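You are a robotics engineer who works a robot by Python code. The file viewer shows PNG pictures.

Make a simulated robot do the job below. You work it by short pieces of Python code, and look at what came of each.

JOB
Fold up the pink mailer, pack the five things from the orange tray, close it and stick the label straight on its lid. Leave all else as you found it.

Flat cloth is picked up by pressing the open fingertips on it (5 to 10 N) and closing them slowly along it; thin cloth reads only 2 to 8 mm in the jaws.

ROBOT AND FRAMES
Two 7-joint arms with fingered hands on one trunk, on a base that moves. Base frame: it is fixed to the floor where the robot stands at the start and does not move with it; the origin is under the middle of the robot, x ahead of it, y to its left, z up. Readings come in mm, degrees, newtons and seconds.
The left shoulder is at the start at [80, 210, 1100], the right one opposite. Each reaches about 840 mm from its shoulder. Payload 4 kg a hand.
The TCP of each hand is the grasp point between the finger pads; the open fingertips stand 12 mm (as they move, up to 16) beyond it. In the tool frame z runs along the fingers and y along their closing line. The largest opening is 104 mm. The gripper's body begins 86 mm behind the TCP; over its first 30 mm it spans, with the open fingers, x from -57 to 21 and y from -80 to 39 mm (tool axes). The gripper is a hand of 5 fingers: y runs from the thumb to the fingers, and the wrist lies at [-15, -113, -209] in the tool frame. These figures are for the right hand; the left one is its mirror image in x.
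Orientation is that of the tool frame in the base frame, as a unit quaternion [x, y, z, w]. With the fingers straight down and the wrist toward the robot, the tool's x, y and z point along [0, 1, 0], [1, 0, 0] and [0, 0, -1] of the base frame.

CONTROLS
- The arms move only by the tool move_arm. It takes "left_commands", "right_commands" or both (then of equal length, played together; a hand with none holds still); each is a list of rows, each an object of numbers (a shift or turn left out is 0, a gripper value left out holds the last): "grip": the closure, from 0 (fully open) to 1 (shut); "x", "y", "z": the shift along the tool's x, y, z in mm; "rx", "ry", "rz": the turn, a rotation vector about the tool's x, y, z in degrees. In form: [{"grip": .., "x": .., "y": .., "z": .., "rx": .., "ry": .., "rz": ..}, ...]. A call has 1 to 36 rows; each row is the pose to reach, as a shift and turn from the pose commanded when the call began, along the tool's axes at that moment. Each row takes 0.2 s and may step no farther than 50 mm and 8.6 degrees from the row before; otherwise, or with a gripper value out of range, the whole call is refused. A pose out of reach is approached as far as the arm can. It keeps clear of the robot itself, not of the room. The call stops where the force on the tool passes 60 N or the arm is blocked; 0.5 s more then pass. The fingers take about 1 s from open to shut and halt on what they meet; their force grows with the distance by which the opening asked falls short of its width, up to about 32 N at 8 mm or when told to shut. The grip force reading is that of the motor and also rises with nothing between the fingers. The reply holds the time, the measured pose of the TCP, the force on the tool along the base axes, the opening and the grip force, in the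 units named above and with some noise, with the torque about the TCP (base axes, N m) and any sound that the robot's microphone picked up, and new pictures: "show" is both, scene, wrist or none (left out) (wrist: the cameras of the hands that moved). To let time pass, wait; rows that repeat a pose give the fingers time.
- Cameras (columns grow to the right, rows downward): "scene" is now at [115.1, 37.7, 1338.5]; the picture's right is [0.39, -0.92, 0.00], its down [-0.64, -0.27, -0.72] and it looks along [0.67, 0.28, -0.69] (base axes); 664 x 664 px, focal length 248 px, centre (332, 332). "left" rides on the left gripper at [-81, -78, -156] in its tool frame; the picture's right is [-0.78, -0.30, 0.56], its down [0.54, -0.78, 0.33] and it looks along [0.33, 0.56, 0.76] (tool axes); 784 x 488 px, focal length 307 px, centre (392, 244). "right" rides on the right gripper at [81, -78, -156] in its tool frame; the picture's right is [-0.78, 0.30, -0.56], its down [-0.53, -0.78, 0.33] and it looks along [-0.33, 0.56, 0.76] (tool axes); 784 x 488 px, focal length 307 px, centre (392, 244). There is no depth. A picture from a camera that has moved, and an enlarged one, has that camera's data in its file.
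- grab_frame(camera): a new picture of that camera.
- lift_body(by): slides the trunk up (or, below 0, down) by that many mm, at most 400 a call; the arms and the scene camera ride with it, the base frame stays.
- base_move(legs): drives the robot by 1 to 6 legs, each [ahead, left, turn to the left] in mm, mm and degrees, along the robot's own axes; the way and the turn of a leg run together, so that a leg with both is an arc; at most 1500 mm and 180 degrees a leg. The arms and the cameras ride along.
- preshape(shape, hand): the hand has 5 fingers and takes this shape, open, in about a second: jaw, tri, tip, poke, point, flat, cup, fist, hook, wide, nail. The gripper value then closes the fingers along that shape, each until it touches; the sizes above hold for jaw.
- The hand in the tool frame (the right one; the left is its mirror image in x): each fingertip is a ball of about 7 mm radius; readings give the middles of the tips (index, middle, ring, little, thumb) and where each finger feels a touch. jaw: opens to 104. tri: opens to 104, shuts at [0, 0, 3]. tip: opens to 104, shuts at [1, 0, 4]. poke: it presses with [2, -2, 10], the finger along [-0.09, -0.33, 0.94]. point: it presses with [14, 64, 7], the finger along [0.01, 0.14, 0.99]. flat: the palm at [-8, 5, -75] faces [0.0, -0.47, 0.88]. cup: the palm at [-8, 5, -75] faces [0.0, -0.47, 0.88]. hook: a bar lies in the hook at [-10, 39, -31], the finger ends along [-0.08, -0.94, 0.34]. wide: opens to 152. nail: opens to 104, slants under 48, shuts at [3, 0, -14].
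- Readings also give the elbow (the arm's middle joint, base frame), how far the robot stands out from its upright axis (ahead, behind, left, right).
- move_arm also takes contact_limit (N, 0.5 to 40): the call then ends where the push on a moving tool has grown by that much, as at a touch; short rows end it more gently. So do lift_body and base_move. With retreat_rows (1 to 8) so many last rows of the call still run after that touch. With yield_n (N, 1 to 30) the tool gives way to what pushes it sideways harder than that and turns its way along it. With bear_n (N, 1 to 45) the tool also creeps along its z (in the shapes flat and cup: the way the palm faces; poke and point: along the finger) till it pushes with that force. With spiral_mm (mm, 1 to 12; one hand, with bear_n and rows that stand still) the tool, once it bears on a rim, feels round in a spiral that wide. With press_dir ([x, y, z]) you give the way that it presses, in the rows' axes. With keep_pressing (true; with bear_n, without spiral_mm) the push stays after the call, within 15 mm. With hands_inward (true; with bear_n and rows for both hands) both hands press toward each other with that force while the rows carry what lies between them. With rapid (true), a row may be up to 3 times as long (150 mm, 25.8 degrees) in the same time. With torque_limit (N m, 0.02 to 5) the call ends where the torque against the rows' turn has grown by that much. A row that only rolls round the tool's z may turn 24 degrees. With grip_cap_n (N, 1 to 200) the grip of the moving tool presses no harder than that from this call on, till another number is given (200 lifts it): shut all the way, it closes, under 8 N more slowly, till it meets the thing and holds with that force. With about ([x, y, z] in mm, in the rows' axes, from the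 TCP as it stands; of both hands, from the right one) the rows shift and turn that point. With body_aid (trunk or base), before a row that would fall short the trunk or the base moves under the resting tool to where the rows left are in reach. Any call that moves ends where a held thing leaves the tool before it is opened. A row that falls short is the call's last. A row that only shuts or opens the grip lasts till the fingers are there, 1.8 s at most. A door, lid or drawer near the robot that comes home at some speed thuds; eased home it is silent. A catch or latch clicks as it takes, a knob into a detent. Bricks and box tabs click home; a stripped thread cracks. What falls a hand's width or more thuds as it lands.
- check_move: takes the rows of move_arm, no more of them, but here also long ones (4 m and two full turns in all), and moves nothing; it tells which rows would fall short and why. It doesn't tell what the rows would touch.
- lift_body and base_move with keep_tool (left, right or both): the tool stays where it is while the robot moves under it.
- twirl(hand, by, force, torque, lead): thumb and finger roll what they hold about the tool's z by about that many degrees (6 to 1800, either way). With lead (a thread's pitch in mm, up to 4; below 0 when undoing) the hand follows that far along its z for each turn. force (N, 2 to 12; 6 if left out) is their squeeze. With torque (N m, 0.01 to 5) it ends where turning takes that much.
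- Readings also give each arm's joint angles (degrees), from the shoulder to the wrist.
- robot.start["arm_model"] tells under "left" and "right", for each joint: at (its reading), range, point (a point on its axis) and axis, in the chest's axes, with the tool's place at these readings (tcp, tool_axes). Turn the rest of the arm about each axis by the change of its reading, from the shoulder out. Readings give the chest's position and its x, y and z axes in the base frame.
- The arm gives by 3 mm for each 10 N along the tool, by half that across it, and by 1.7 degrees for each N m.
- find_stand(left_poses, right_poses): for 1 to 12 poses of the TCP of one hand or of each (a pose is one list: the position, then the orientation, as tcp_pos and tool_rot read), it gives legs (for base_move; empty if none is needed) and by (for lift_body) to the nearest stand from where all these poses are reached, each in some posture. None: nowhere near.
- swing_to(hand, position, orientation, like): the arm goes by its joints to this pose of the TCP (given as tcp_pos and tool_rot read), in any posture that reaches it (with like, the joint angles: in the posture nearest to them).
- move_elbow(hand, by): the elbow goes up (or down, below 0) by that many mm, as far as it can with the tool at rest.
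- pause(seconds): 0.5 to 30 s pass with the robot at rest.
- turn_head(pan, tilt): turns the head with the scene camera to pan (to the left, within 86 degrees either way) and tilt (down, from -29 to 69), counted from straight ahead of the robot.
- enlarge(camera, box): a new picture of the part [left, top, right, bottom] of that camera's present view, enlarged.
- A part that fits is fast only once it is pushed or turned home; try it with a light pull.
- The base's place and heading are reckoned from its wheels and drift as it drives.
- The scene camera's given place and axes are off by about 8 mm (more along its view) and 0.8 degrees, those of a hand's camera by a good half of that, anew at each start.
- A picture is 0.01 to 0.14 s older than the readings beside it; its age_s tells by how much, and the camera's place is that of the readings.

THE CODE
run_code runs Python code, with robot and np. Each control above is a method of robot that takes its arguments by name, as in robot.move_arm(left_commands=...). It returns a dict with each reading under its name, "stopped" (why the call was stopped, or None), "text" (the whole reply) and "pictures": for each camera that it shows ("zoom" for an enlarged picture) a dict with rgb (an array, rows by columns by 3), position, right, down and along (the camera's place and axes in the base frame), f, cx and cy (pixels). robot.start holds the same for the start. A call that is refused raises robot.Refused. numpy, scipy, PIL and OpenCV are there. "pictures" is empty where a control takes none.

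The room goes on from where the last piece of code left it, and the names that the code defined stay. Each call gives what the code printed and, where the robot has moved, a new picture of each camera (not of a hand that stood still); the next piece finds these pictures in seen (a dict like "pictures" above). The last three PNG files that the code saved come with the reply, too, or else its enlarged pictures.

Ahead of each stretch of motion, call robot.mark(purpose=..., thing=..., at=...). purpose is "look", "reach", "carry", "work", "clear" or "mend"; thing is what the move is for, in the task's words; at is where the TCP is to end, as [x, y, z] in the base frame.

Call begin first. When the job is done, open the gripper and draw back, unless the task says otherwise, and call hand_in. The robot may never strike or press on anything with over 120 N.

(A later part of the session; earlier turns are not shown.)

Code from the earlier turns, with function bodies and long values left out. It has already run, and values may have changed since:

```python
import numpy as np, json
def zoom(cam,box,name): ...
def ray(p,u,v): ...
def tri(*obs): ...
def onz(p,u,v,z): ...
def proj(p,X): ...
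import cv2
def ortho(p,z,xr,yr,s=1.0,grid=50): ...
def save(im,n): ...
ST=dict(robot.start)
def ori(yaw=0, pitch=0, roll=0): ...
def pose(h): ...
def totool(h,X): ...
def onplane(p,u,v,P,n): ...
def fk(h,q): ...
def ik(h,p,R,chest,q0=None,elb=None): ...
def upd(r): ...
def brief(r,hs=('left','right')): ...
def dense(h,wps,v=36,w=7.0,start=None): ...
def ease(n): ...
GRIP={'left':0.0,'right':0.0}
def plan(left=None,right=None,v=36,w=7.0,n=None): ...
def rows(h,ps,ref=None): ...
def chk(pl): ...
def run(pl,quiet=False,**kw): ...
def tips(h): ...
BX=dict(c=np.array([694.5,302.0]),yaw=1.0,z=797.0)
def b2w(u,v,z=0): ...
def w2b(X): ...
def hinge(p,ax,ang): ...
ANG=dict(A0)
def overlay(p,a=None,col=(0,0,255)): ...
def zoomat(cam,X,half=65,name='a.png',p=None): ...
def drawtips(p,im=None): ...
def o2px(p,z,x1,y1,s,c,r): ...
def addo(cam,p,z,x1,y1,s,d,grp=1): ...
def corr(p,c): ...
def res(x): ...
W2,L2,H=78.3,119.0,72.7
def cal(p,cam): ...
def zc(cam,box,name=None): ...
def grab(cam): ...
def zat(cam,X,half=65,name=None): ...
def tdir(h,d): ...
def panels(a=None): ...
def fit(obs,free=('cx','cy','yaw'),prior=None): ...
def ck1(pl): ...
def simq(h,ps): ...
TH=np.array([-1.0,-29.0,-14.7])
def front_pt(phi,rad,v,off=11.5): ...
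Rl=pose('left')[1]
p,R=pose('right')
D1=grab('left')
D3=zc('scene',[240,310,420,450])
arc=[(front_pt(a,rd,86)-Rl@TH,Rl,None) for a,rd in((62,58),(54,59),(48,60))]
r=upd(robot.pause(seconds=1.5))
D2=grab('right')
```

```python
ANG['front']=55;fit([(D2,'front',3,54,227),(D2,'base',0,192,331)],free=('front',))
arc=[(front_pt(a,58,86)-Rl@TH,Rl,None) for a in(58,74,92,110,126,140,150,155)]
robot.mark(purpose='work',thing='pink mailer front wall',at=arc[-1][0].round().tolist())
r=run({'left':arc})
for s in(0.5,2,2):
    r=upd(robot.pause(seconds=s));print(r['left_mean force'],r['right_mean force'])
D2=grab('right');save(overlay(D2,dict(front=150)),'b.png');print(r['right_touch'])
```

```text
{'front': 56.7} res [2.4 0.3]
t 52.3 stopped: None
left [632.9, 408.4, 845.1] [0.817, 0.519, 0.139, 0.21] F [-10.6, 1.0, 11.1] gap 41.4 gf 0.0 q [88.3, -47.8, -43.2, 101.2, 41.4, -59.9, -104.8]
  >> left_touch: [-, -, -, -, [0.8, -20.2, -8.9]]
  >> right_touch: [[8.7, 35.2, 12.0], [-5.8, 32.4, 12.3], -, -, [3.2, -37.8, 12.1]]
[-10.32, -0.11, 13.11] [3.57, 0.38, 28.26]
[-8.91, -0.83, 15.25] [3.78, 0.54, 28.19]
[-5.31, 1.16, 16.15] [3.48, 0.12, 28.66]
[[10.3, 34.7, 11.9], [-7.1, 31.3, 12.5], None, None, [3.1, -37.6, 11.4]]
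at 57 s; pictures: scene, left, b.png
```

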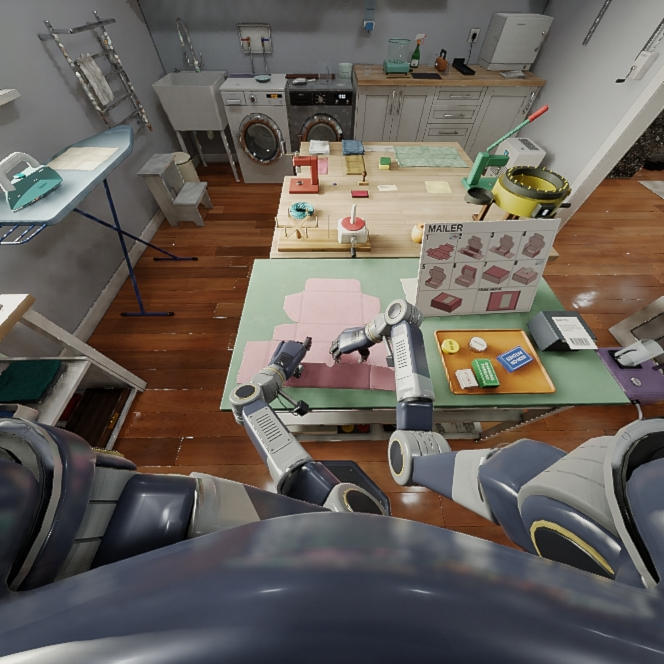

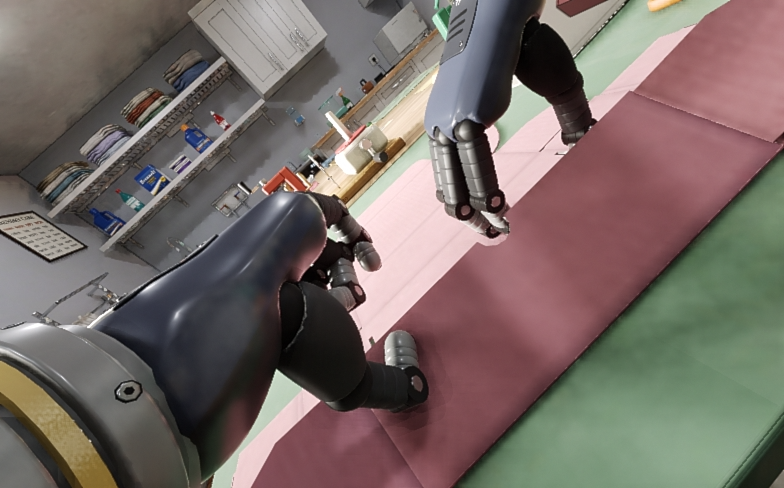

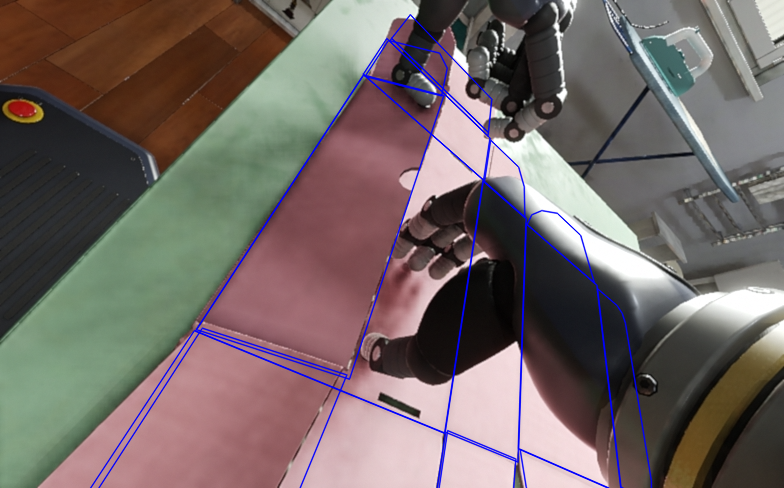

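```python
zat('right',b2w(-50,-119,10),130,'a.png')
arc=[(front_pt(a,58,86)-Rl@TH,Rl,None) for a in(146,130,112,96,84,78)]
robot.mark(purpose='clear',thing='pink mailer front wall',at=arc[-1][0].round().tolist())
r=run({'left':arc})
r=upd(robot.pause(seconds=1));print(r['left_mean force'],r.get('left_touch'))
D2=grab('right');save(overlay(D2,dict(front=90)),'b.png');D1=grab('left');save(overlay(D1,dict(front=90)),'c.png')
```

```text
t 58.3 stopped: None
left [568.0, 407.0, 853.2] [0.815, 0.521, 0.14, 0.214] F [-0.1, 0.6, 0.9] gap 42.2 gf 0.0 q [78.2, -53.8, -28.7, 109.5, 49.9, -64.2, -111.2]
  >> right_touch: [[9.9, 35.0, 11.7], [-7.0, 32.1, 11.6], -, -, [4.3, -38.0, 11.9]]
[0.27, 0.06, -0.07] None
at 59 s; pictures: scene, left, a.png, b.png, c.png
```

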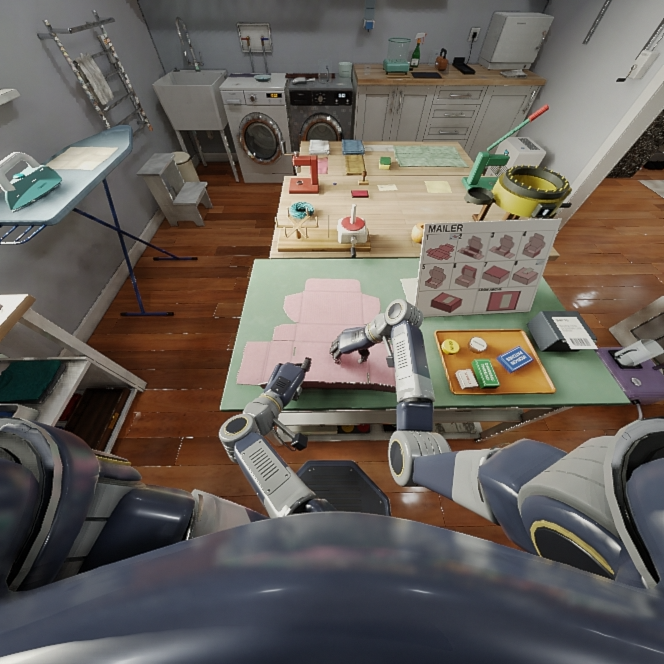

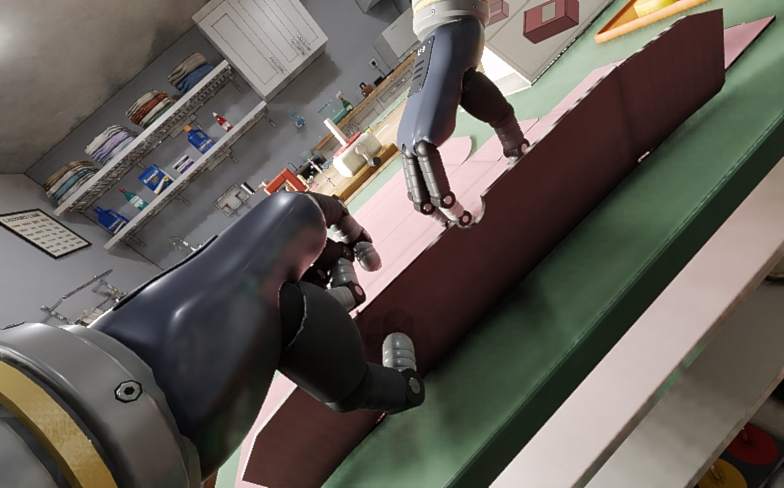

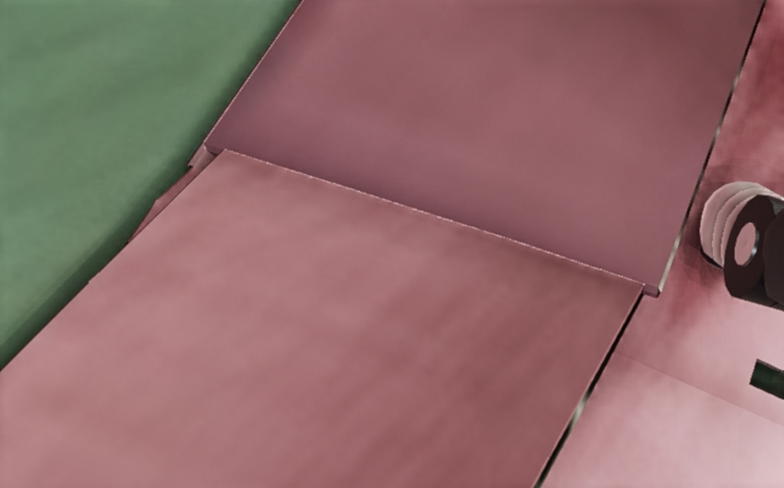

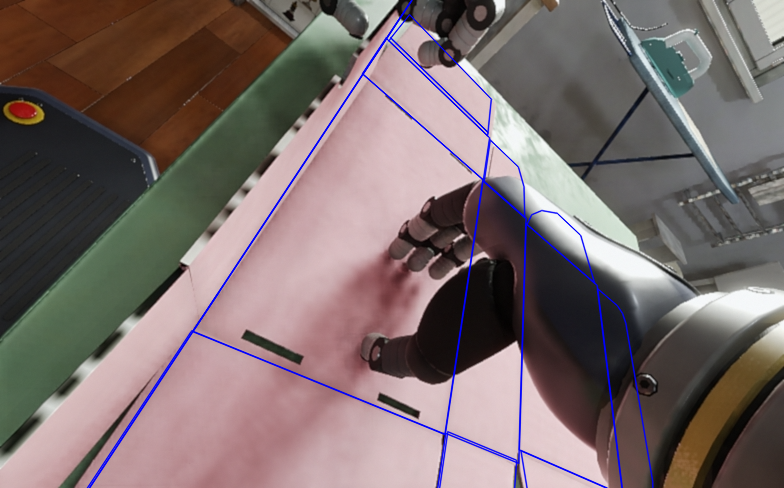

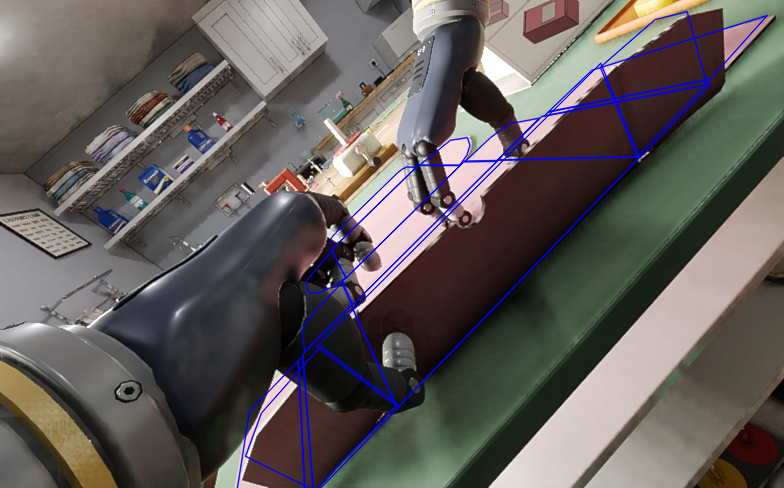

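```python
D3=zc('scene',[240,310,420,450],'c.png')
E1=zc('left',[570,0,780,170],'a.png');E2=zc('right',[40,230,300,440],'b.png')
```

```text
at 59 s; pictures: c.png, a.png, b.png
```

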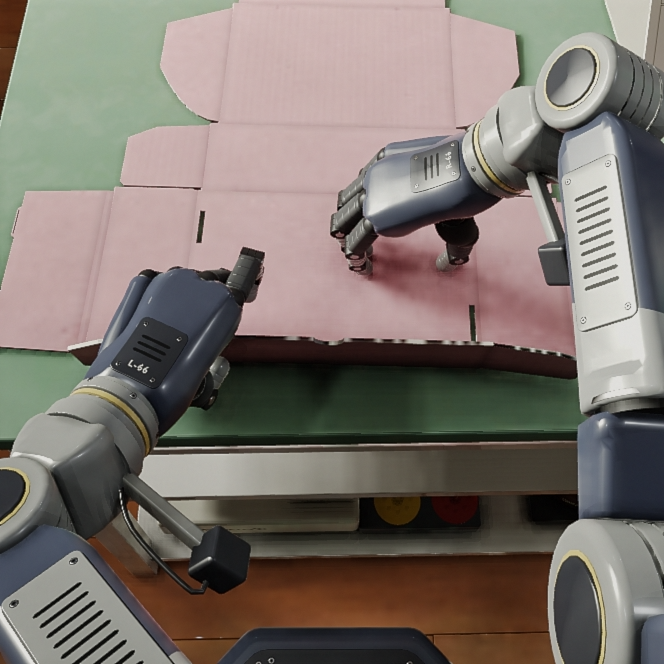

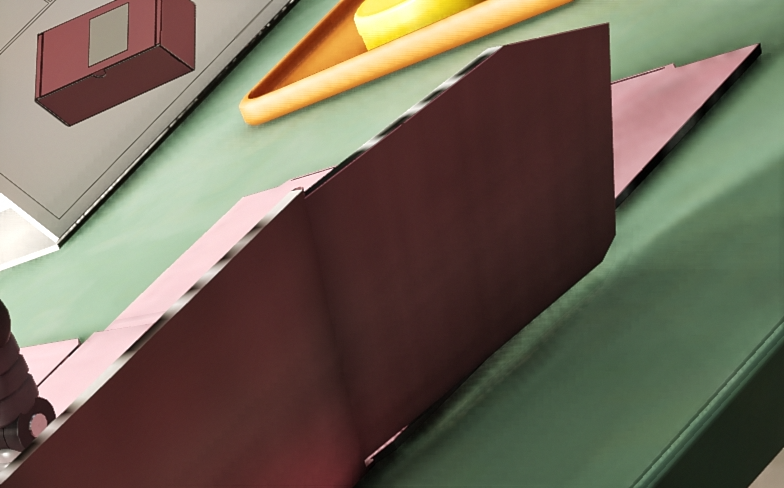

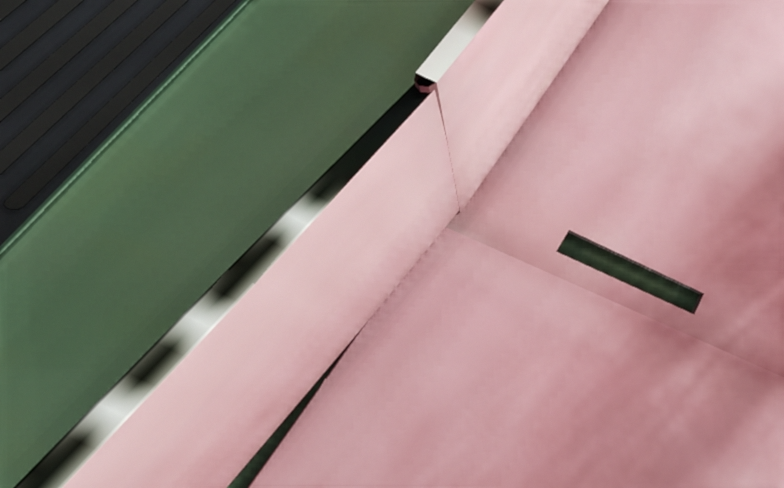

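```python
ANG.update(front=83,efR=-12,efL=-12)
fit([(D3,'iL',2,25,191),(D3,'lid',1,221,120),(D3,'dL',4,166,24),(D3,'dR',4,515,30),(D3,'front',3,494,342),(E2,'front',3,436,82),(E1,'front',3,299,188),(E1,'iR',3,757,44),(E1,'efR',2,608,24),(D3,'efL',2,68,347)],free=('cx','cy','yaw','front','efR','efL'))
X=tri((E2,436,82),(E1,299,188),(D3,494,342));print(X,w2b(X[0]))
pn=panels();n=np.cross(pn['efR'][1]-pn['efR'][0],pn['efR'][3]-pn['efR'][0]);n/=np.linalg.norm(n);print(n)
for uv in[(604,260),(615,236),(608,24),(408,425)]: print(w2b(onplane(E1,*uv,pn['efR'][0]+np.array([-3,0,0]),n)))
print(w2b(onz(E2,632,272,803.4)),w2b(onz(D3,201,227,803.4)))
save(overlay(E1),'a.png');save(overlay(E2),'b.png')
```

```text
{'cx': 640.5, 'cy': 337.0, 'yaw': -1.6, 'front': 82.2, 'efR': -7.2, 'efL': -5.8} res [0.8 2.4 1.3 1.3 0.1 0.7 1.4 1.  2.1 0.2]
(array([549.5, 221. , 874.2]), [0.5, 0.5, 0.3]) [ -87.8 -118.4   70.8]
[-0.97917218  0.15259465 -0.13392802]
[ -90.2 -182.9    3. ]
[ -91.1 -186.1    6.7]
[ -97.4 -186.5   53.2]
[ -83.1 -128.3    2.7]
[ -42.4 -114.8    0. ] [ 39.6 114.4   0. ]
at 59 s; pictures: a.png, b.png
```

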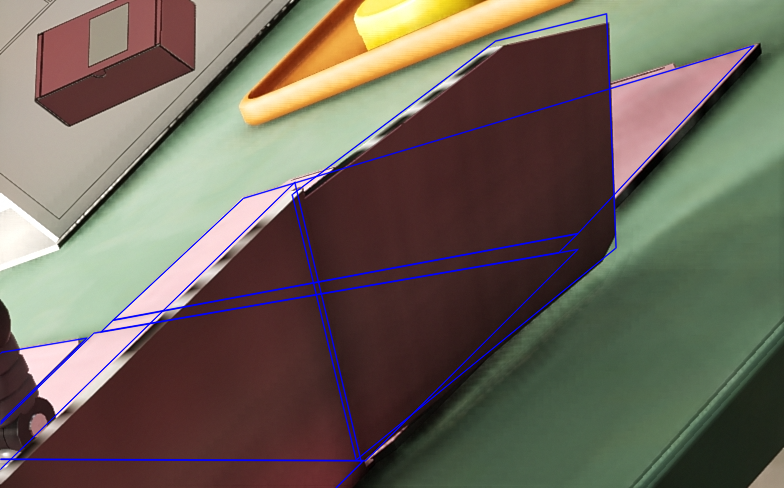

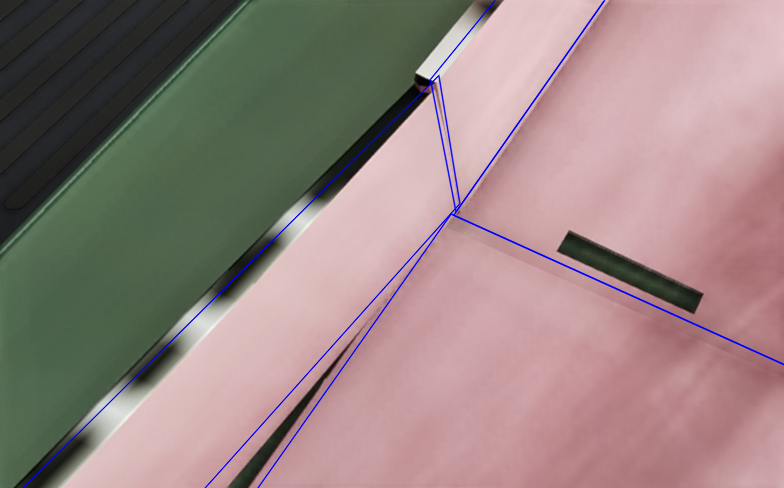

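```python
(pl,Rl0),(pr,Rr0)=pose('left'),pose('right')
Rr=ori(12,6);g=b2w(-86,12,42)
PL=plan(left=[(pl+[-8,15,30],ori(-28,28),.6),([585,520,925],ori(-48,26),.6),([650,610,935],ori(-70,25),.6)],
        right=[(pr+[0,0,40],ori(80,0),.5),(pr+[-30,15,85],ori(50,3),.5),(g+[-6,0,58],Rr,.5)])
print(ck1(PL),simq('left',PL['left'])[-1],simq('right',PL['right'])[-1])
robot.mark(purpose='reach',thing='pink mailer back wall',at=g.round().tolist())
r=run(PL)
r=upd(robot.preshape(shape='flat',hand='left'));GRIP['left']=0;print(r['left_fingertips'],r['left_elbow'])
pa=zat('scene',pose('left')[0]+[0,0,60],70,'a.png')
```

```text
every row is in reach [ 70.  37. -54.  74.  92. -93. -83.] [-62.  -2.  10. 114. -26. -78.  38.]
t 63.1 stopped: None
left [648.7, 611.3, 936.0] [0.961, 0.172, 0.036, 0.213] F [-0.1, 0.2, 0.1] gap 42.2 gf 0.0 q [68.4, 34.7, -48.4, 75.5, 88.0, -95.3, -82.4]
right [547.3, 351.6, 890.7] [0.632, 0.774, 0.034, 0.03] F [0.5, 0.6, 0.0] gap 52.3 gf 0.0 q [-57.4, -3.8, 4.6, 113.4, -27.1, -77.0, 39.8]
[[-11.4, 92.8, -21.0], [10.4, 104.1, -16.9], [32.1, 94.0, -20.1], [55.4, 65.7, -27.2], [-47.4, 52.1, -46.1]] [320.8, 695.2, 1010.6]
at 64 s; pictures: scene, right, left, a.png
```

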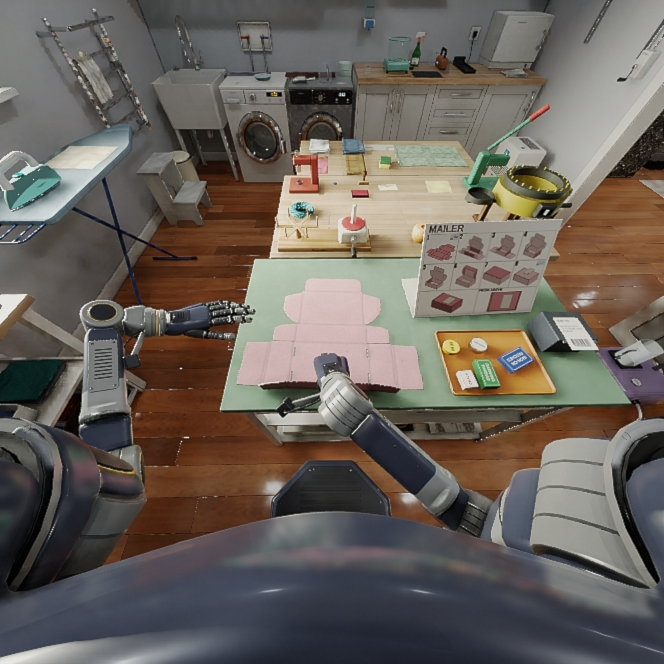

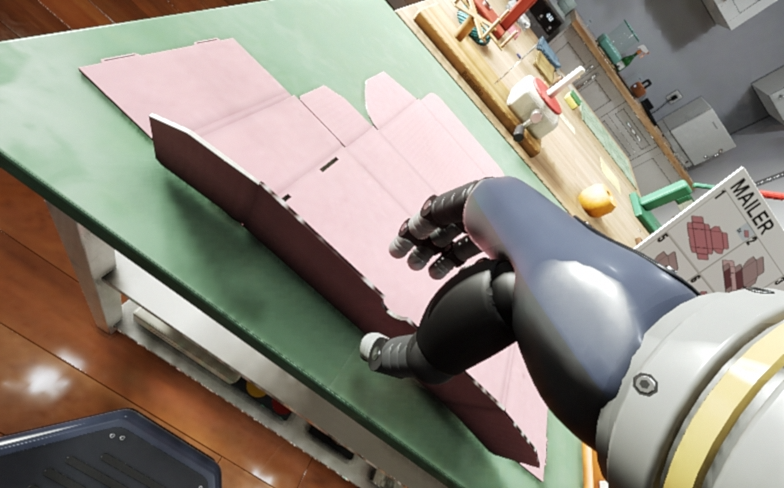

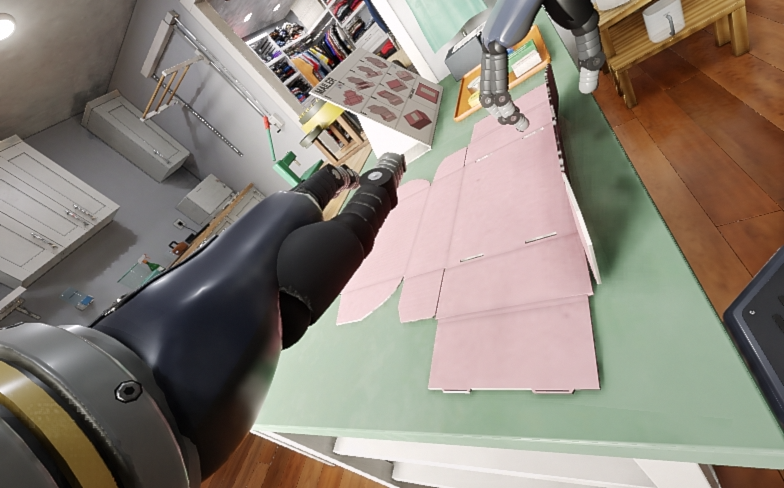

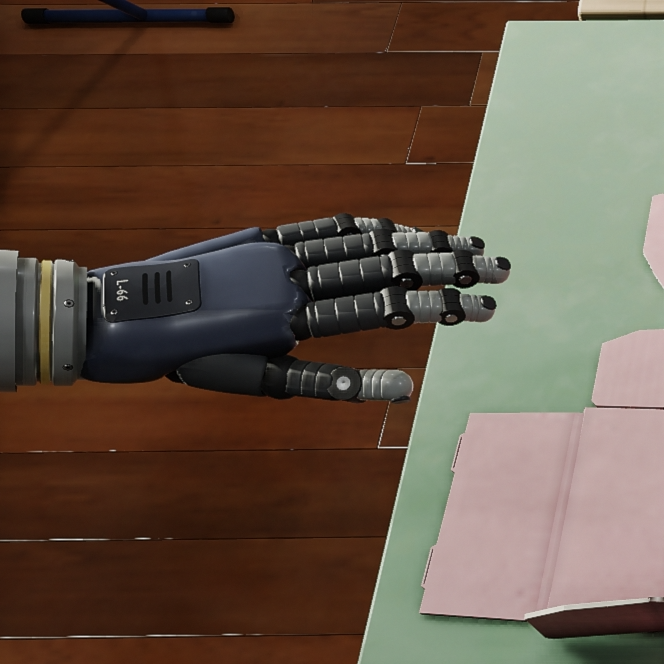

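```python
pl,Rl=pose('left');nrm=Rl@np.array([0,-.47,.88]);P_=pl+Rl@np.array([-47.4,52.1,-46.1])
def hp(u,v,off=0):
    t=totool('left',onplane(pa,u,v,P_-nrm*off,nrm));return t,round(t[1]*.88+t[2]*.47,1)
for nm,uv,off in[('th tip',(398,385),0),('th IP',(343,384),3),('th MCP',(275,378),3),('thenar',(210,372),6),('thenar edge',(215,392),6),('MCP edge',(275,398),3),('IP edge',(343,403),0),('tip edge',(398,403),0),('i MCP',(300,320),15),('i PIP',(397,310),8),('i tip',(484,310),0),('wrist edge',(110,384),20),('ring',(55,322),35)]:
    print(nm,hp(*uv,off))
print([ (np.array(t)@[0,-.47,.88]).round(1) for t in ST['left_fingertips']])
D3=zc('scene',[220,265,440,425],'c.png');D1=grab('left');save(overlay(D1),'a.png');save(overlay(D3),'c.png')
```

```text
th tip (array([-45.6,  52.1, -46.1]), np.float64(24.2))
th IP (array([-39.1,  31.9, -60.3]), np.float64(-0.3))
th MCP (array([-25.3,   4.9, -74.7]), np.float64(-30.8))
thenar (array([-14.5, -18.5, -90.6]), np.float64(-58.9))
thenar edge (array([-27.4, -17.1, -89.9]), np.float64(-57.3))
MCP edge (array([-37.4,   4.1, -75.1]), np.float64(-31.7))
IP edge (array([-48.1,  28.8, -58.5]), np.float64(-2.2))
tip edge (array([-56.4,  50.8, -46.8]), np.float64(22.7))
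i MCP (array([ -2.9,  26. , -77. ]), np.float64(-13.3))
i PIP (array([ -5. ,  62. , -49.9]), np.float64(31.1))
i tip (array([-11.7,  94.3, -23.5]), np.float64(71.9))
wrist edge (array([ -19.2,  -46.1, -121.2]), np.float64(-97.5))
ring (array([  12.7,  -54. , -142.3]), np.float64(-114.4))
[np.float64(-62.1), np.float64(-63.8), np.float64(-61.9), np.float64(-54.8), np.float64(-65.1)]
at 64 s; pictures: a.png, c.png
```

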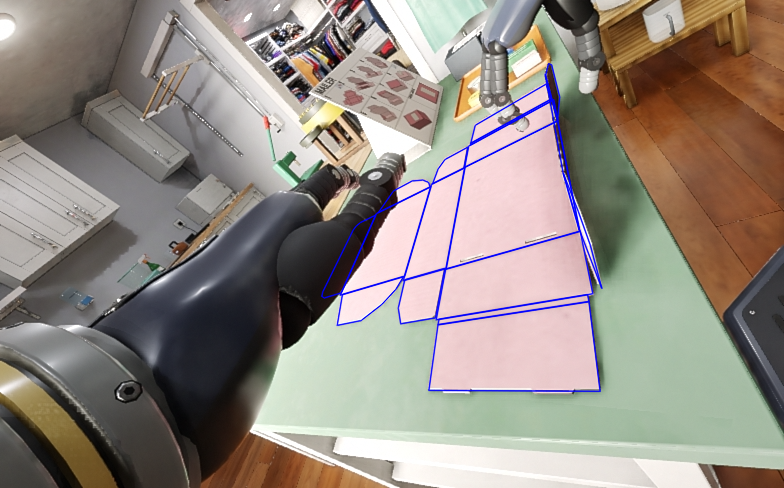

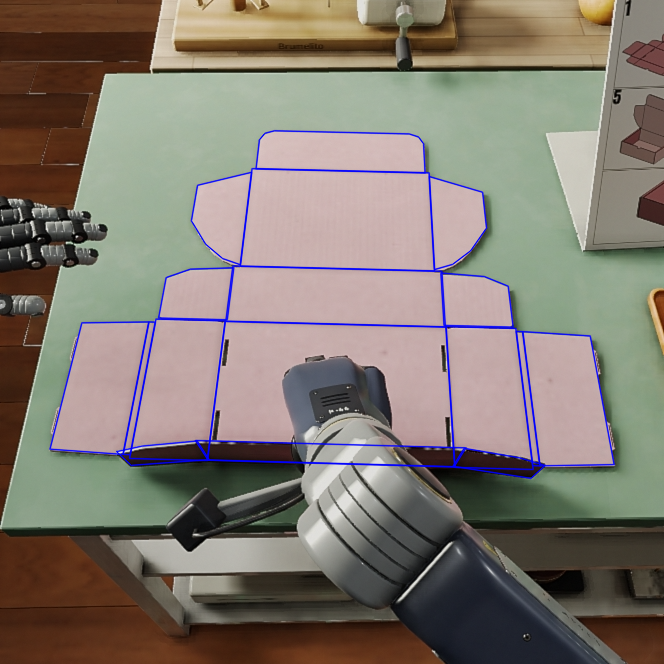

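```python
def two_link(a,b,l1,l2,sgn):
    a=np.array(a,float);b=np.array(b,float);d=b-a;D=np.linalg.norm(d);e=d/D
    D=min(D,l1+l2-.01);x=(l1*l1-l2*l2+D*D)/(2*D);hh=np.sqrt(max(l1*l1-x*x,0))
    n=np.array([0,e[2],-e[1]]);n/=np.linalg.norm(n);return a+e*x+sgn*n*hh
def caps(h,shape=None,ft=None):
    shape=shape or ST[h+'_shape'];ft=np.array(ft if ft is not None else ST[h+'_fingertips'],float).copy()
    if h=='left': ft[:,0]*=-1
    C=[]
    mcp=[(6,27,-79),(-11,29,-82),(-27,26,-80),(-42,18,-80)]
    for i in range(4):
        t=ft[i];m=np.array(mcp[i],float);curled=t[2]<-35 and shape!='flat'
        if curled: pip=m+[0,-2,42];dip=np.array([t[0],t[1]+14,t[2]+12])
        else:
            sc=0.8 if i==3 else 1
            pip=two_link(m,t,45*sc,(41 if np.linalg.norm(t-m)<84 else 46)*sc,1);dip=two_link(pip,t,25*sc,19*sc,1)
        C+=[('f%d'%i,m,pip,9.5),('f%d'%i,pip,dip,8.5),('t%d'%i,dip,t,7.2)]
    t=ft[4]
    if shape=='flat': J=[np.array(a,float) for a in[(8,-25,-97),(25,5,-75),(39,32,-60)]]
    else:
        b=np.array([0,-18,-87.]);ip=t+(np.array([0,-21.6,-8]) if shape=='nail' and abs(t[1])<36 else np.array([0,np.interp(-t[1],[8,34,60],[-14,-7,8]),np.interp(-t[1],[8,34,60],[-19,-23,-22])]))
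        J=[b,two_link(b,ip,41,33,-1),ip]
    C+=[('thenar',J[0],J[0]*.4+J[1]*.6,19),('th1',J[0],J[1],13),('th2',J[1],J[2],10.5),('t4',J[2],t,8.2)]
    for x in(4,-15,-36): C.append(('palm',np.array([x,-38,-128.]),np.array([x,22,-86.]),17))
    C+=[('wrist',np.array([-15,-62,-150.]),np.array([-15,-113,-209.]),38),('wrist',np.array([-15,-113,-209.]),np.array([-15,-113,-209.1]),52),('cam',np.array([87,-87,-168.]),np.array([87,-87,-168.1]),29),('stalk',np.array([87,-87,-168.]),np.array([10,-90,-180.]),9)]
    M=np.array([-1,1,1.]) if h=='left' else np.ones(3)
    return [(n,a*M,b*M,r) for n,a,b,r in C]
def spheres(h,p,R,**k):
    N=[];P=[];Rd=[]
    for n,a,b,r in caps(h,**k):
        m=max(2,int(np.linalg.norm(b-a)/5))
        for t in np.linspace(0,1,m): N.append(n);P.append(p+R@(a+(b-a)*t));Rd.append(r)
    return N,np.array(P),np.array(Rd)
def dpoly(P,q):
    n=np.cross(q[1]-q[0],q[2]-q[1]);n/=np.linalg.norm(n);hgt=(P-q[0])@n;ins=np.ones(len(P),bool);d=np.full(len(P),1e9)
    for a,b in zip(q,np.roll(q,-1,0)):
        e=b-a;ins&=(np.cross(e,P-a)@n)>=0;t=np.clip((P-a)@e/(e@e),0,1);d=np.minimum(d,np.linalg.norm(P-a-t[:,None]*e,axis=1))
    return np.where(ins,abs(hgt),d)
def clear(h,p,R,a=None,lim=8,pn=None,**k):
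    N,P,Rd=spheres(h,p,R,**k);o=[];pn=dict(pn or panels(a))
    pn['table']=np.array([[512,-520,799],[1130,-510,799],[1120,655,799],[501,648,799.]])
    pn['card']=np.array([[822,52,800],[845,-330,800],[915,-330,1090],[892,52,1090.]])
    for nm,q in pn.items():
        d=dpoly(P,q)-Rd-1.5
        best={}
        for i in np.where(d<lim)[0]: best[N[i]]=min(best.get(N[i],99),d[i])
        o+=[(nm,kk,int(round(v))) for kk,v in sorted(best.items(),key=lambda x:x[1])[:3]]
    return o
def hh(pl,Rl,pr,Rr,kl={},kr={}):
    Na,Pa,Ra=spheres('left',pl,Rl,**kl);Nb,Pb,Rb=spheres('right',pr,Rr,**kr)
    d=np.linalg.norm(Pa[:,None]-Pb[None],axis=2)-Ra[:,None]-Rb[None];i,j=np.unravel_index(d.argmin(),d.shape);return Na[i],Nb[j],int(d[i,j])
def drawhand(p,h,im=None,ps=None,col=(0,255,255),**k):
    im=np.ascontiguousarray(p['rgb']).copy() if im is None else im
    N,P,Rd=spheres(h,*(ps or pose(h)),**k)
    for X,r in list(zip(P,Rd))[::2]:
        d=(X-p['position'])@p['along']
        if d>r+30: u,v=proj(p,X);cv2.circle(im,(int(u),int(v)),int(r*p['f']/d),col,1)
    return im
save(drawhand(pa,'left'),'a.png');save(drawhand(D1,'right'),'b.png');save(drawhand(D3,'right'),'c.png')
```

```text
at 64 s; pictures: a.png, b.png, c.png
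```

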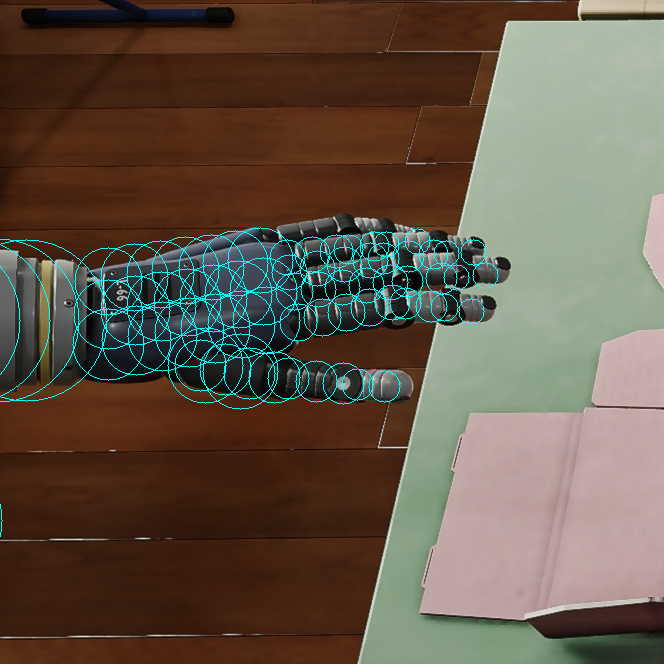

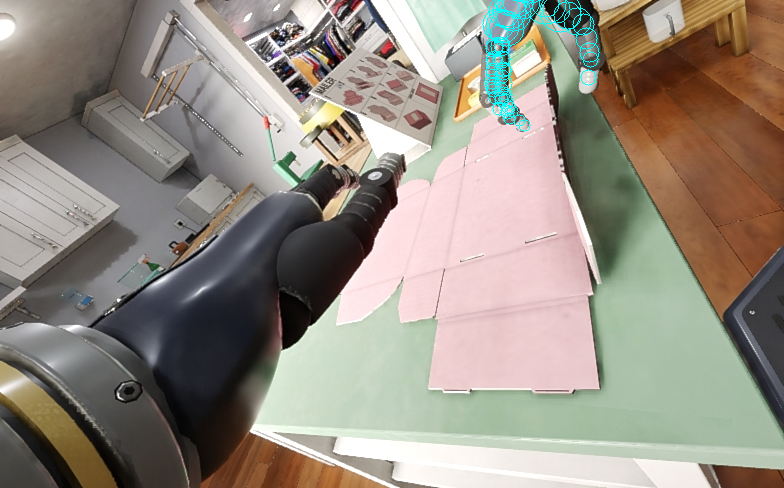

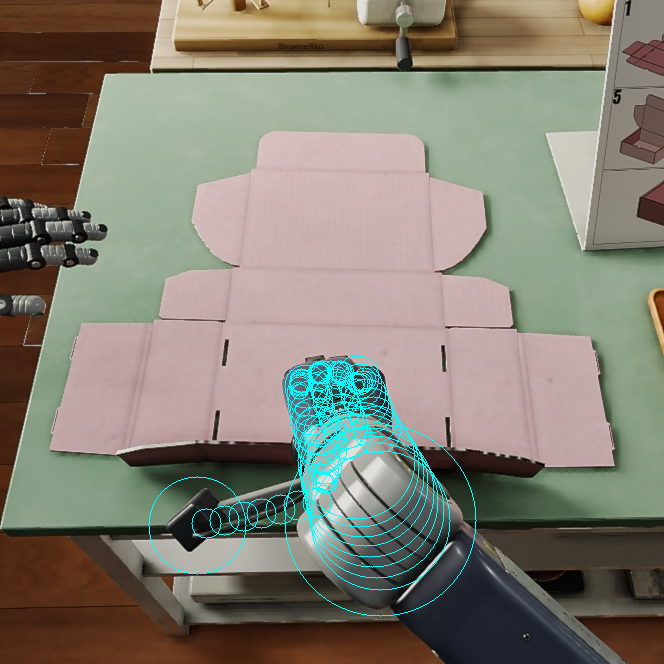

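```python
import copy
BX0=copy.deepcopy(BX)
gp=b2w(-85.5,55,42);Rg=ori(BX['yaw']+2,7)
PLg=plan(right=[(gp+[-7,0,45],Rg,.5),(gp,Rg,.5)])
print('pinch',gp,ck1(PLg),simq('right',PLg['right'])[-1],clear('right',gp,Rg))
def setbox(anchor_uv,world_xy,yaw):
    BX['yaw']=yaw;BX['c']=np.zeros(2);BX['c']=np.array(world_xy)-b2w(*anchor_uv)[:2]
setbox((-85.5,55),(548,385),33);print(BX)
FT=np.array([-47.4,52.1,-46.1])
def back_pt(phi,rad,v,off=10.2):
    a=np.radians(phi);d=np.array([np.cos(a),np.sin(a)]);n=np.array([np.sin(a),-np.cos(a)])
    q=np.array([W2,-1.5])+d*rad+n*off;return b2w(q[0],v,q[1])
Rl=ori(33-86,27)
pre=b2w(165,255,19)-Rl@FT;ins=b2w(165,98,18)-Rl@FT
PLl=plan(left=[(pre+[0,0,40],Rl,None),(pre,Rl,None),(ins,Rl,None)])
print(ck1(PLl),simq('left',PLl['left'])[[-6,-1]],pre,ins)
Rh=ori(35,10);ph=b2w(-32,55,7.5)-Rh@np.array([0,40,4.5])
ftR=[[6.4,40,4.7],[-10.9,40,4.3],[-28,42,0.4],[-42.3,42,-14],[0.2,-41,4.3]]
print('hold',clear('right',ph,Rh,ft=ftR))
for phi in(30,45,60,90,120,135,146):
    p_=back_pt(phi,60,98)-Rl@FT
    print(phi,clear('left',p_,Rl,dict(back=phi),lim=5),'|',[c for c in clear('right',ph,Rh,dict(back=phi),ft=ftR) if c[0] not in('base','table','front')],hh(p_,Rl,ph,Rh,{},dict(ft=ftR)))
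BX.update(copy.deepcopy(BX0))
```

```text
pinch [556.5000514  394.30305733 845.4       ] every row is in reach [-61.   4.   0.  96. -38. -78.  61.] []
{'c': array([649.66148049, 385.43975626]), 'yaw': 33, 'z': 803.4}
every row is in reach [[  54.   48.  -38.    8.   97.  -83. -127.]
 [  41.   40.  -37.   24.   99.  -67. -114.]] [671.67273728 738.05142203 757.6716942 ] [757.18106578 606.38014286 756.6716942 ]
hold [('base', 't0', -1), ('base', 't1', -1), ('base', 't2', 3), ('front', 'thenar', 0), ('front', 'th1', 6), ('table', 't4', -8), ('table', 't0', 3), ('table', 't1', 3)]
30 [('back', 'th2', 1), ('back', 't4', 2), ('lid', 'f0', 4), ('ebL', 'th2', 0), ('ebL', 't4', 2), ('ebL', 'thenar', 4), ('dL', 'palm', -7), ('dL', 'f0', 4), ('table', 't3', 5)] | [] ('t4', 'f0', 153)
45 [('back', 't4', 2), ('back', 'th2', 2), ('ebL', 'th2', 2), ('ebL', 't4', 3), ('dL', 'palm', 4)] | [] ('t4', 'f0', 145)
60 [('back', 't4', 1), ('back', 'th2', 4), ('ebL', 'th2', 3), ('ebL', 't4', 4)] | [] ('t4', 'f0', 134)
90 [('back', 't4', 1), ('ebL', 'th2', 5)] | [] ('t4', 'f0', 106)
120 [('back', 't4', 0), ('ebL', 'th2', 5)] | [] ('t4', 'f0', 77)
135 [('back', 't4', -1), ('back', 'th2', 5), ('ebL', 'th2', 4), ('ebL', 't4', 5)] | [] ('t4', 'f0', 64)
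146 [('back', 't4', -1), ('back', 'th2', 4), ('ebL', 'th2', 3), ('ebL', 't4', 4)] | [('lid', 'palm', -16), ('lid', 'f1', -10), ('lid', 'f2', -7), ('tuck', 'wrist', -26), ('tuck', 'palm', -8)] ('t4', 'f0', 57)
at 64 s; pictures: scene
```

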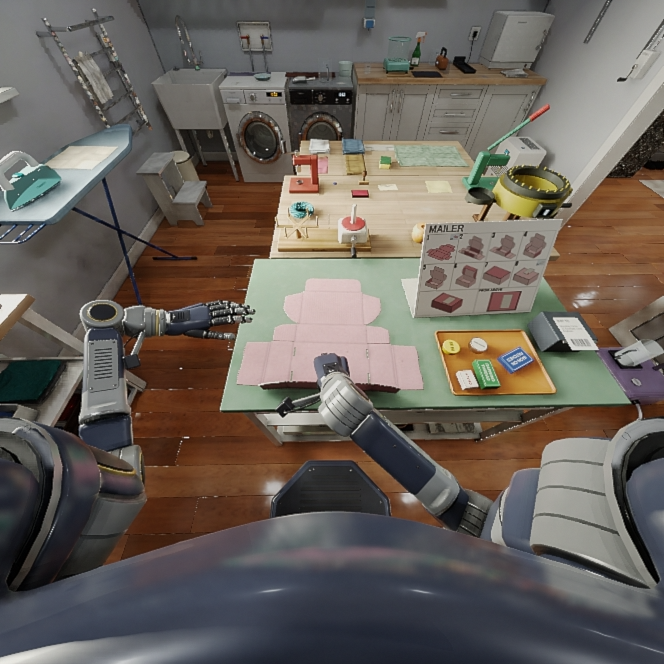

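```python
setbox((-85.5,55),(530,385),33);BXT=copy.deepcopy(BX)
Rl=ori(33-84,26);pre=b2w(160,258,95)-Rl@FT
BX.update(copy.deepcopy(BX0))
PL=plan(left=[(pre,Rl,None)],right=[(gp+[-7,0,45],Rg,.5),(gp,Rg,.55)])
PL['left']=[(a,b,None) for a,b,c in PL['left']]
print(ck1(PL),simq('left',PL['left'])[-1])
robot.mark(purpose='reach',thing='pink mailer front wall',at=gp.round().tolist())
r=run(PL)
p,R=pose('right')
r=run({'right':[(p,R,1.0)]},grip_cap_n=22);print(r['right_fingertips'])
```

```text
every row is in reach [  74.   36.  -43.   48.   87.  -87. -102.]
t 65.7 stopped: None
left [646.1, 739.5, 833.8] [0.92, 0.322, 0.076, 0.212] F [-0.5, -0.2, 1.7] gap 0.0 gf 0.2 q [73.2, 36.5, -42.7, 48.5, 87.2, -87.5, -102.2]
right [555.5, 394.7, 844.0] [0.702, 0.71, 0.04, 0.043] F [0.2, 0.2, 0.3] gap 45.3 gf 0.0 q [-60.8, 3.6, -0.1, 96.8, -38.0, -78.1, 60.8]
t 67.8 stopped: None
right [555.4, 394.9, 844.0] [0.701, 0.711, 0.041, 0.043] F [-0.3, 0.0, -0.3] gap 0.0 gf 22.4 q [-60.8, 3.6, -0.1, 96.8, -38.0, -78.1, 60.7]
  >> right_touch: [[5.6, 1.4, 4.4], [-10.3, -0.5, 3.7], [-28.1, -1.5, 1.7], -, [0.0, -3.7, 2.3]]
[[5.3, 6.2, 4.1], [-10.6, 4.7, 4.4], [-27.7, 4.3, 1.2], [-42.9, 3.2, -11.9], [0.5, -7.8, 3.6]]
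at 68 s; pictures: scene, right, left
```

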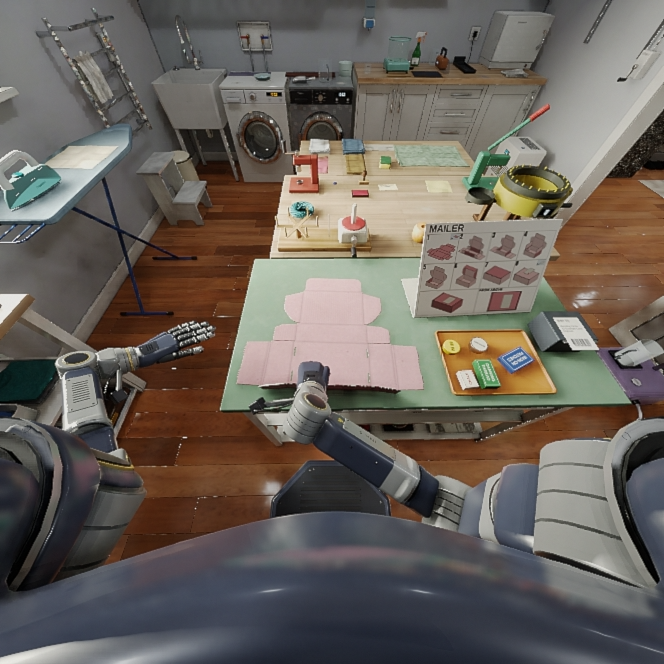

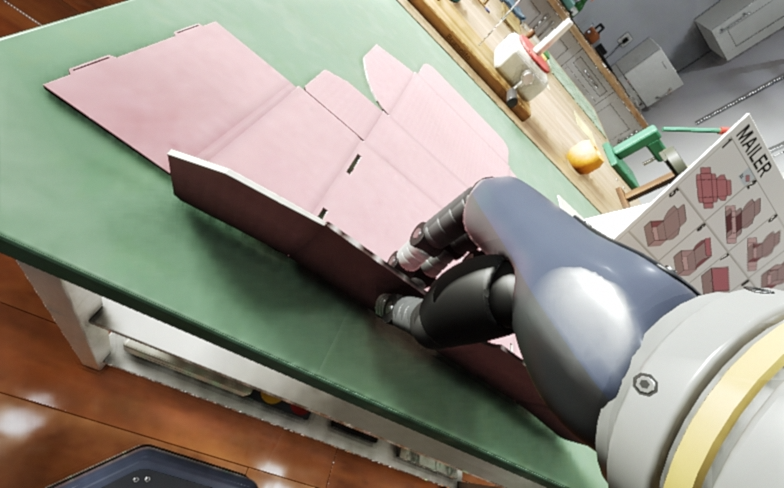

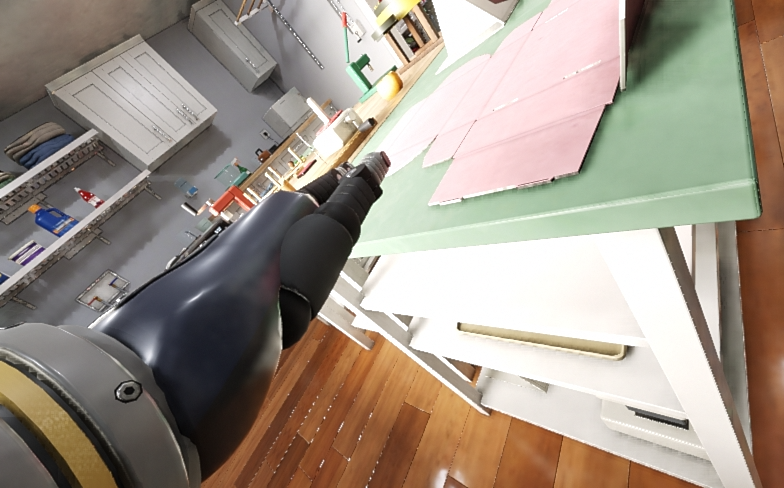

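```python
p,R=pose('right');tg=np.array([529,385,p[2]+56])
PL=plan(right=[(tg,ori(35,3,6),1.0)],v=20,w=4.5)
print(ck1(PL))
robot.mark(purpose='carry',thing='pink mailer',at=tg.round().tolist())
r=run(PL)
D3=zc('scene',[170,270,400,450],'c.png');D1=zc('left',[330,60,650,260],'a.png')
```

```text
every row is in reach
t 70.3 stopped: None
right [531.5, 385.7, 900.4] [0.464, 0.884, 0.049, -0.036] F [0.3, 0.0, -0.4] gap 0.0 gf 21.8 q [-51.3, -2.8, 8.4, 115.3, -0.2, -72.0, 10.6]
  >> right_touch: [[7.8, 1.3, 2.9], [-10.6, -1.1, 2.9], [-27.2, -4.1, -0.6], -, [1.1, -1.3, 3.0]]
at 70 s; pictures: scene, right, c.png, a.png
```

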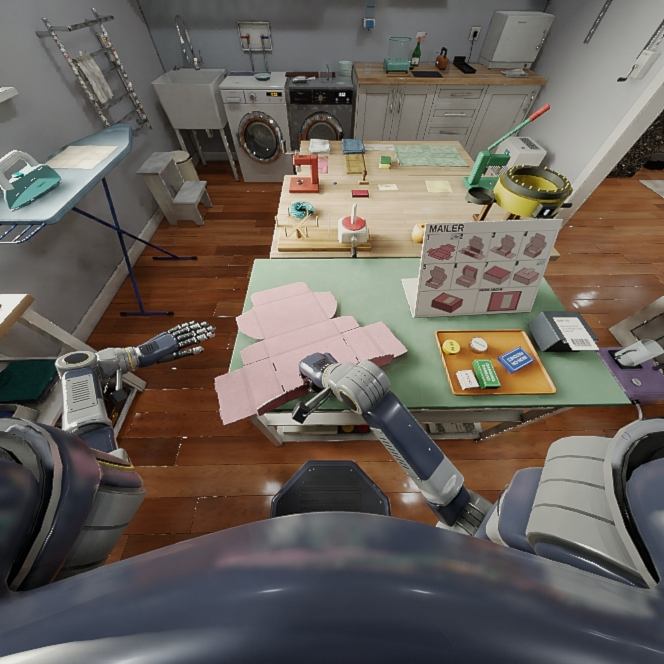

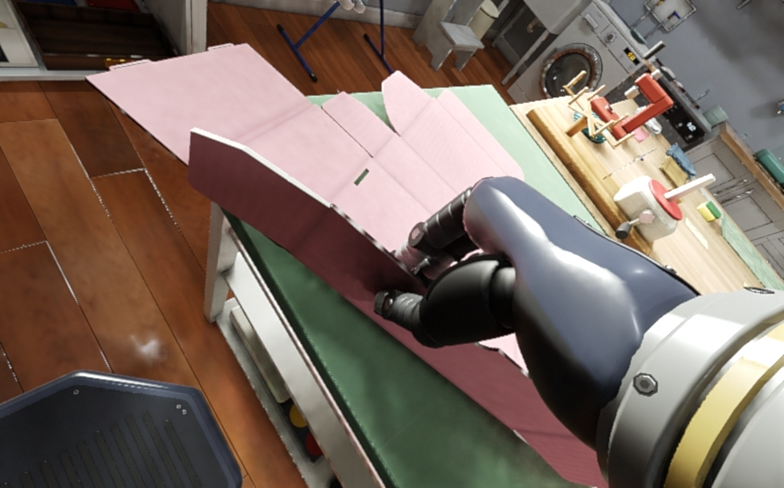

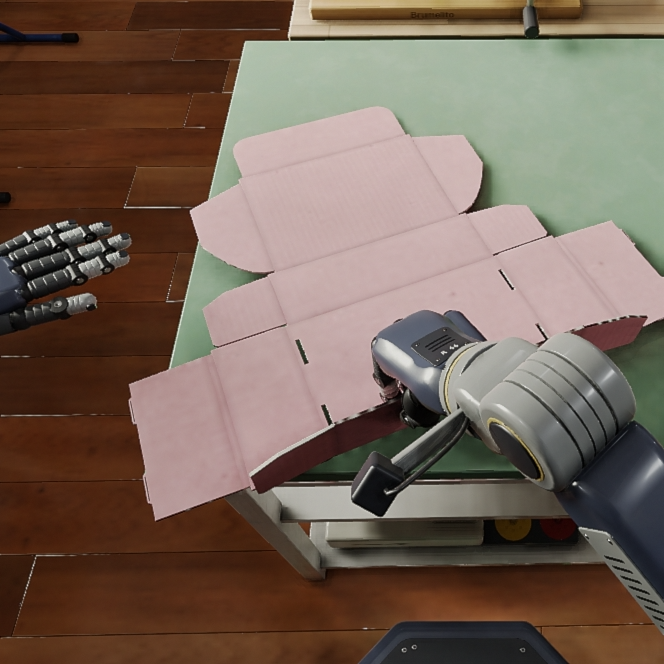

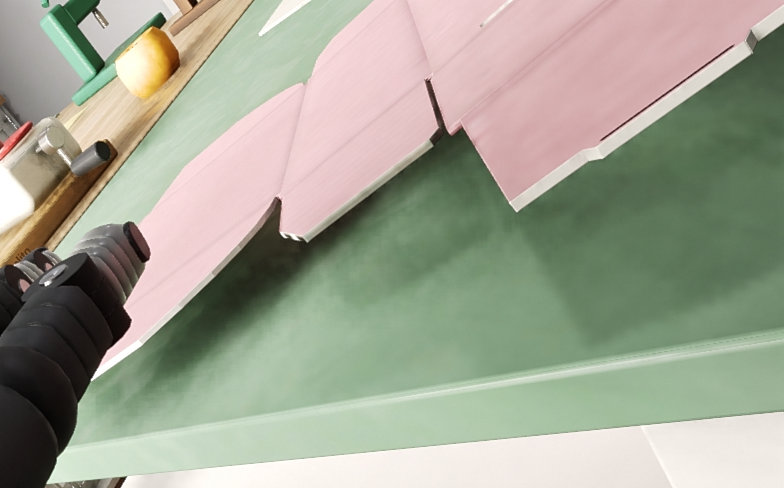

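```python
D2=zc('right',[60,20,540,260],'b.png')
pts={}
pts['iLb']=tri((D3,128,383),(D1,509,203));pts['ear']=tri((D3,203,309),(D1,301,235));pts['root']=tri((D3,273,271),(D1,276,198));pts['E']=tri((D3,286,324),(D1,428,79))
print(pts)
```

```text
{'iLb': (array([570.4, 653.4, 858.6]), [0.8, 0.8]), 'ear': (array([659.3, 605.4, 844.1]), [0.1, 0.1]), 'root': (array([711.7, 543.3, 833.6]), [0.5, 0.5]), 'E': (array([642.8, 518.1, 841.5]), [0.5, 0.5])}
at 70 s; pictures: b.png
```

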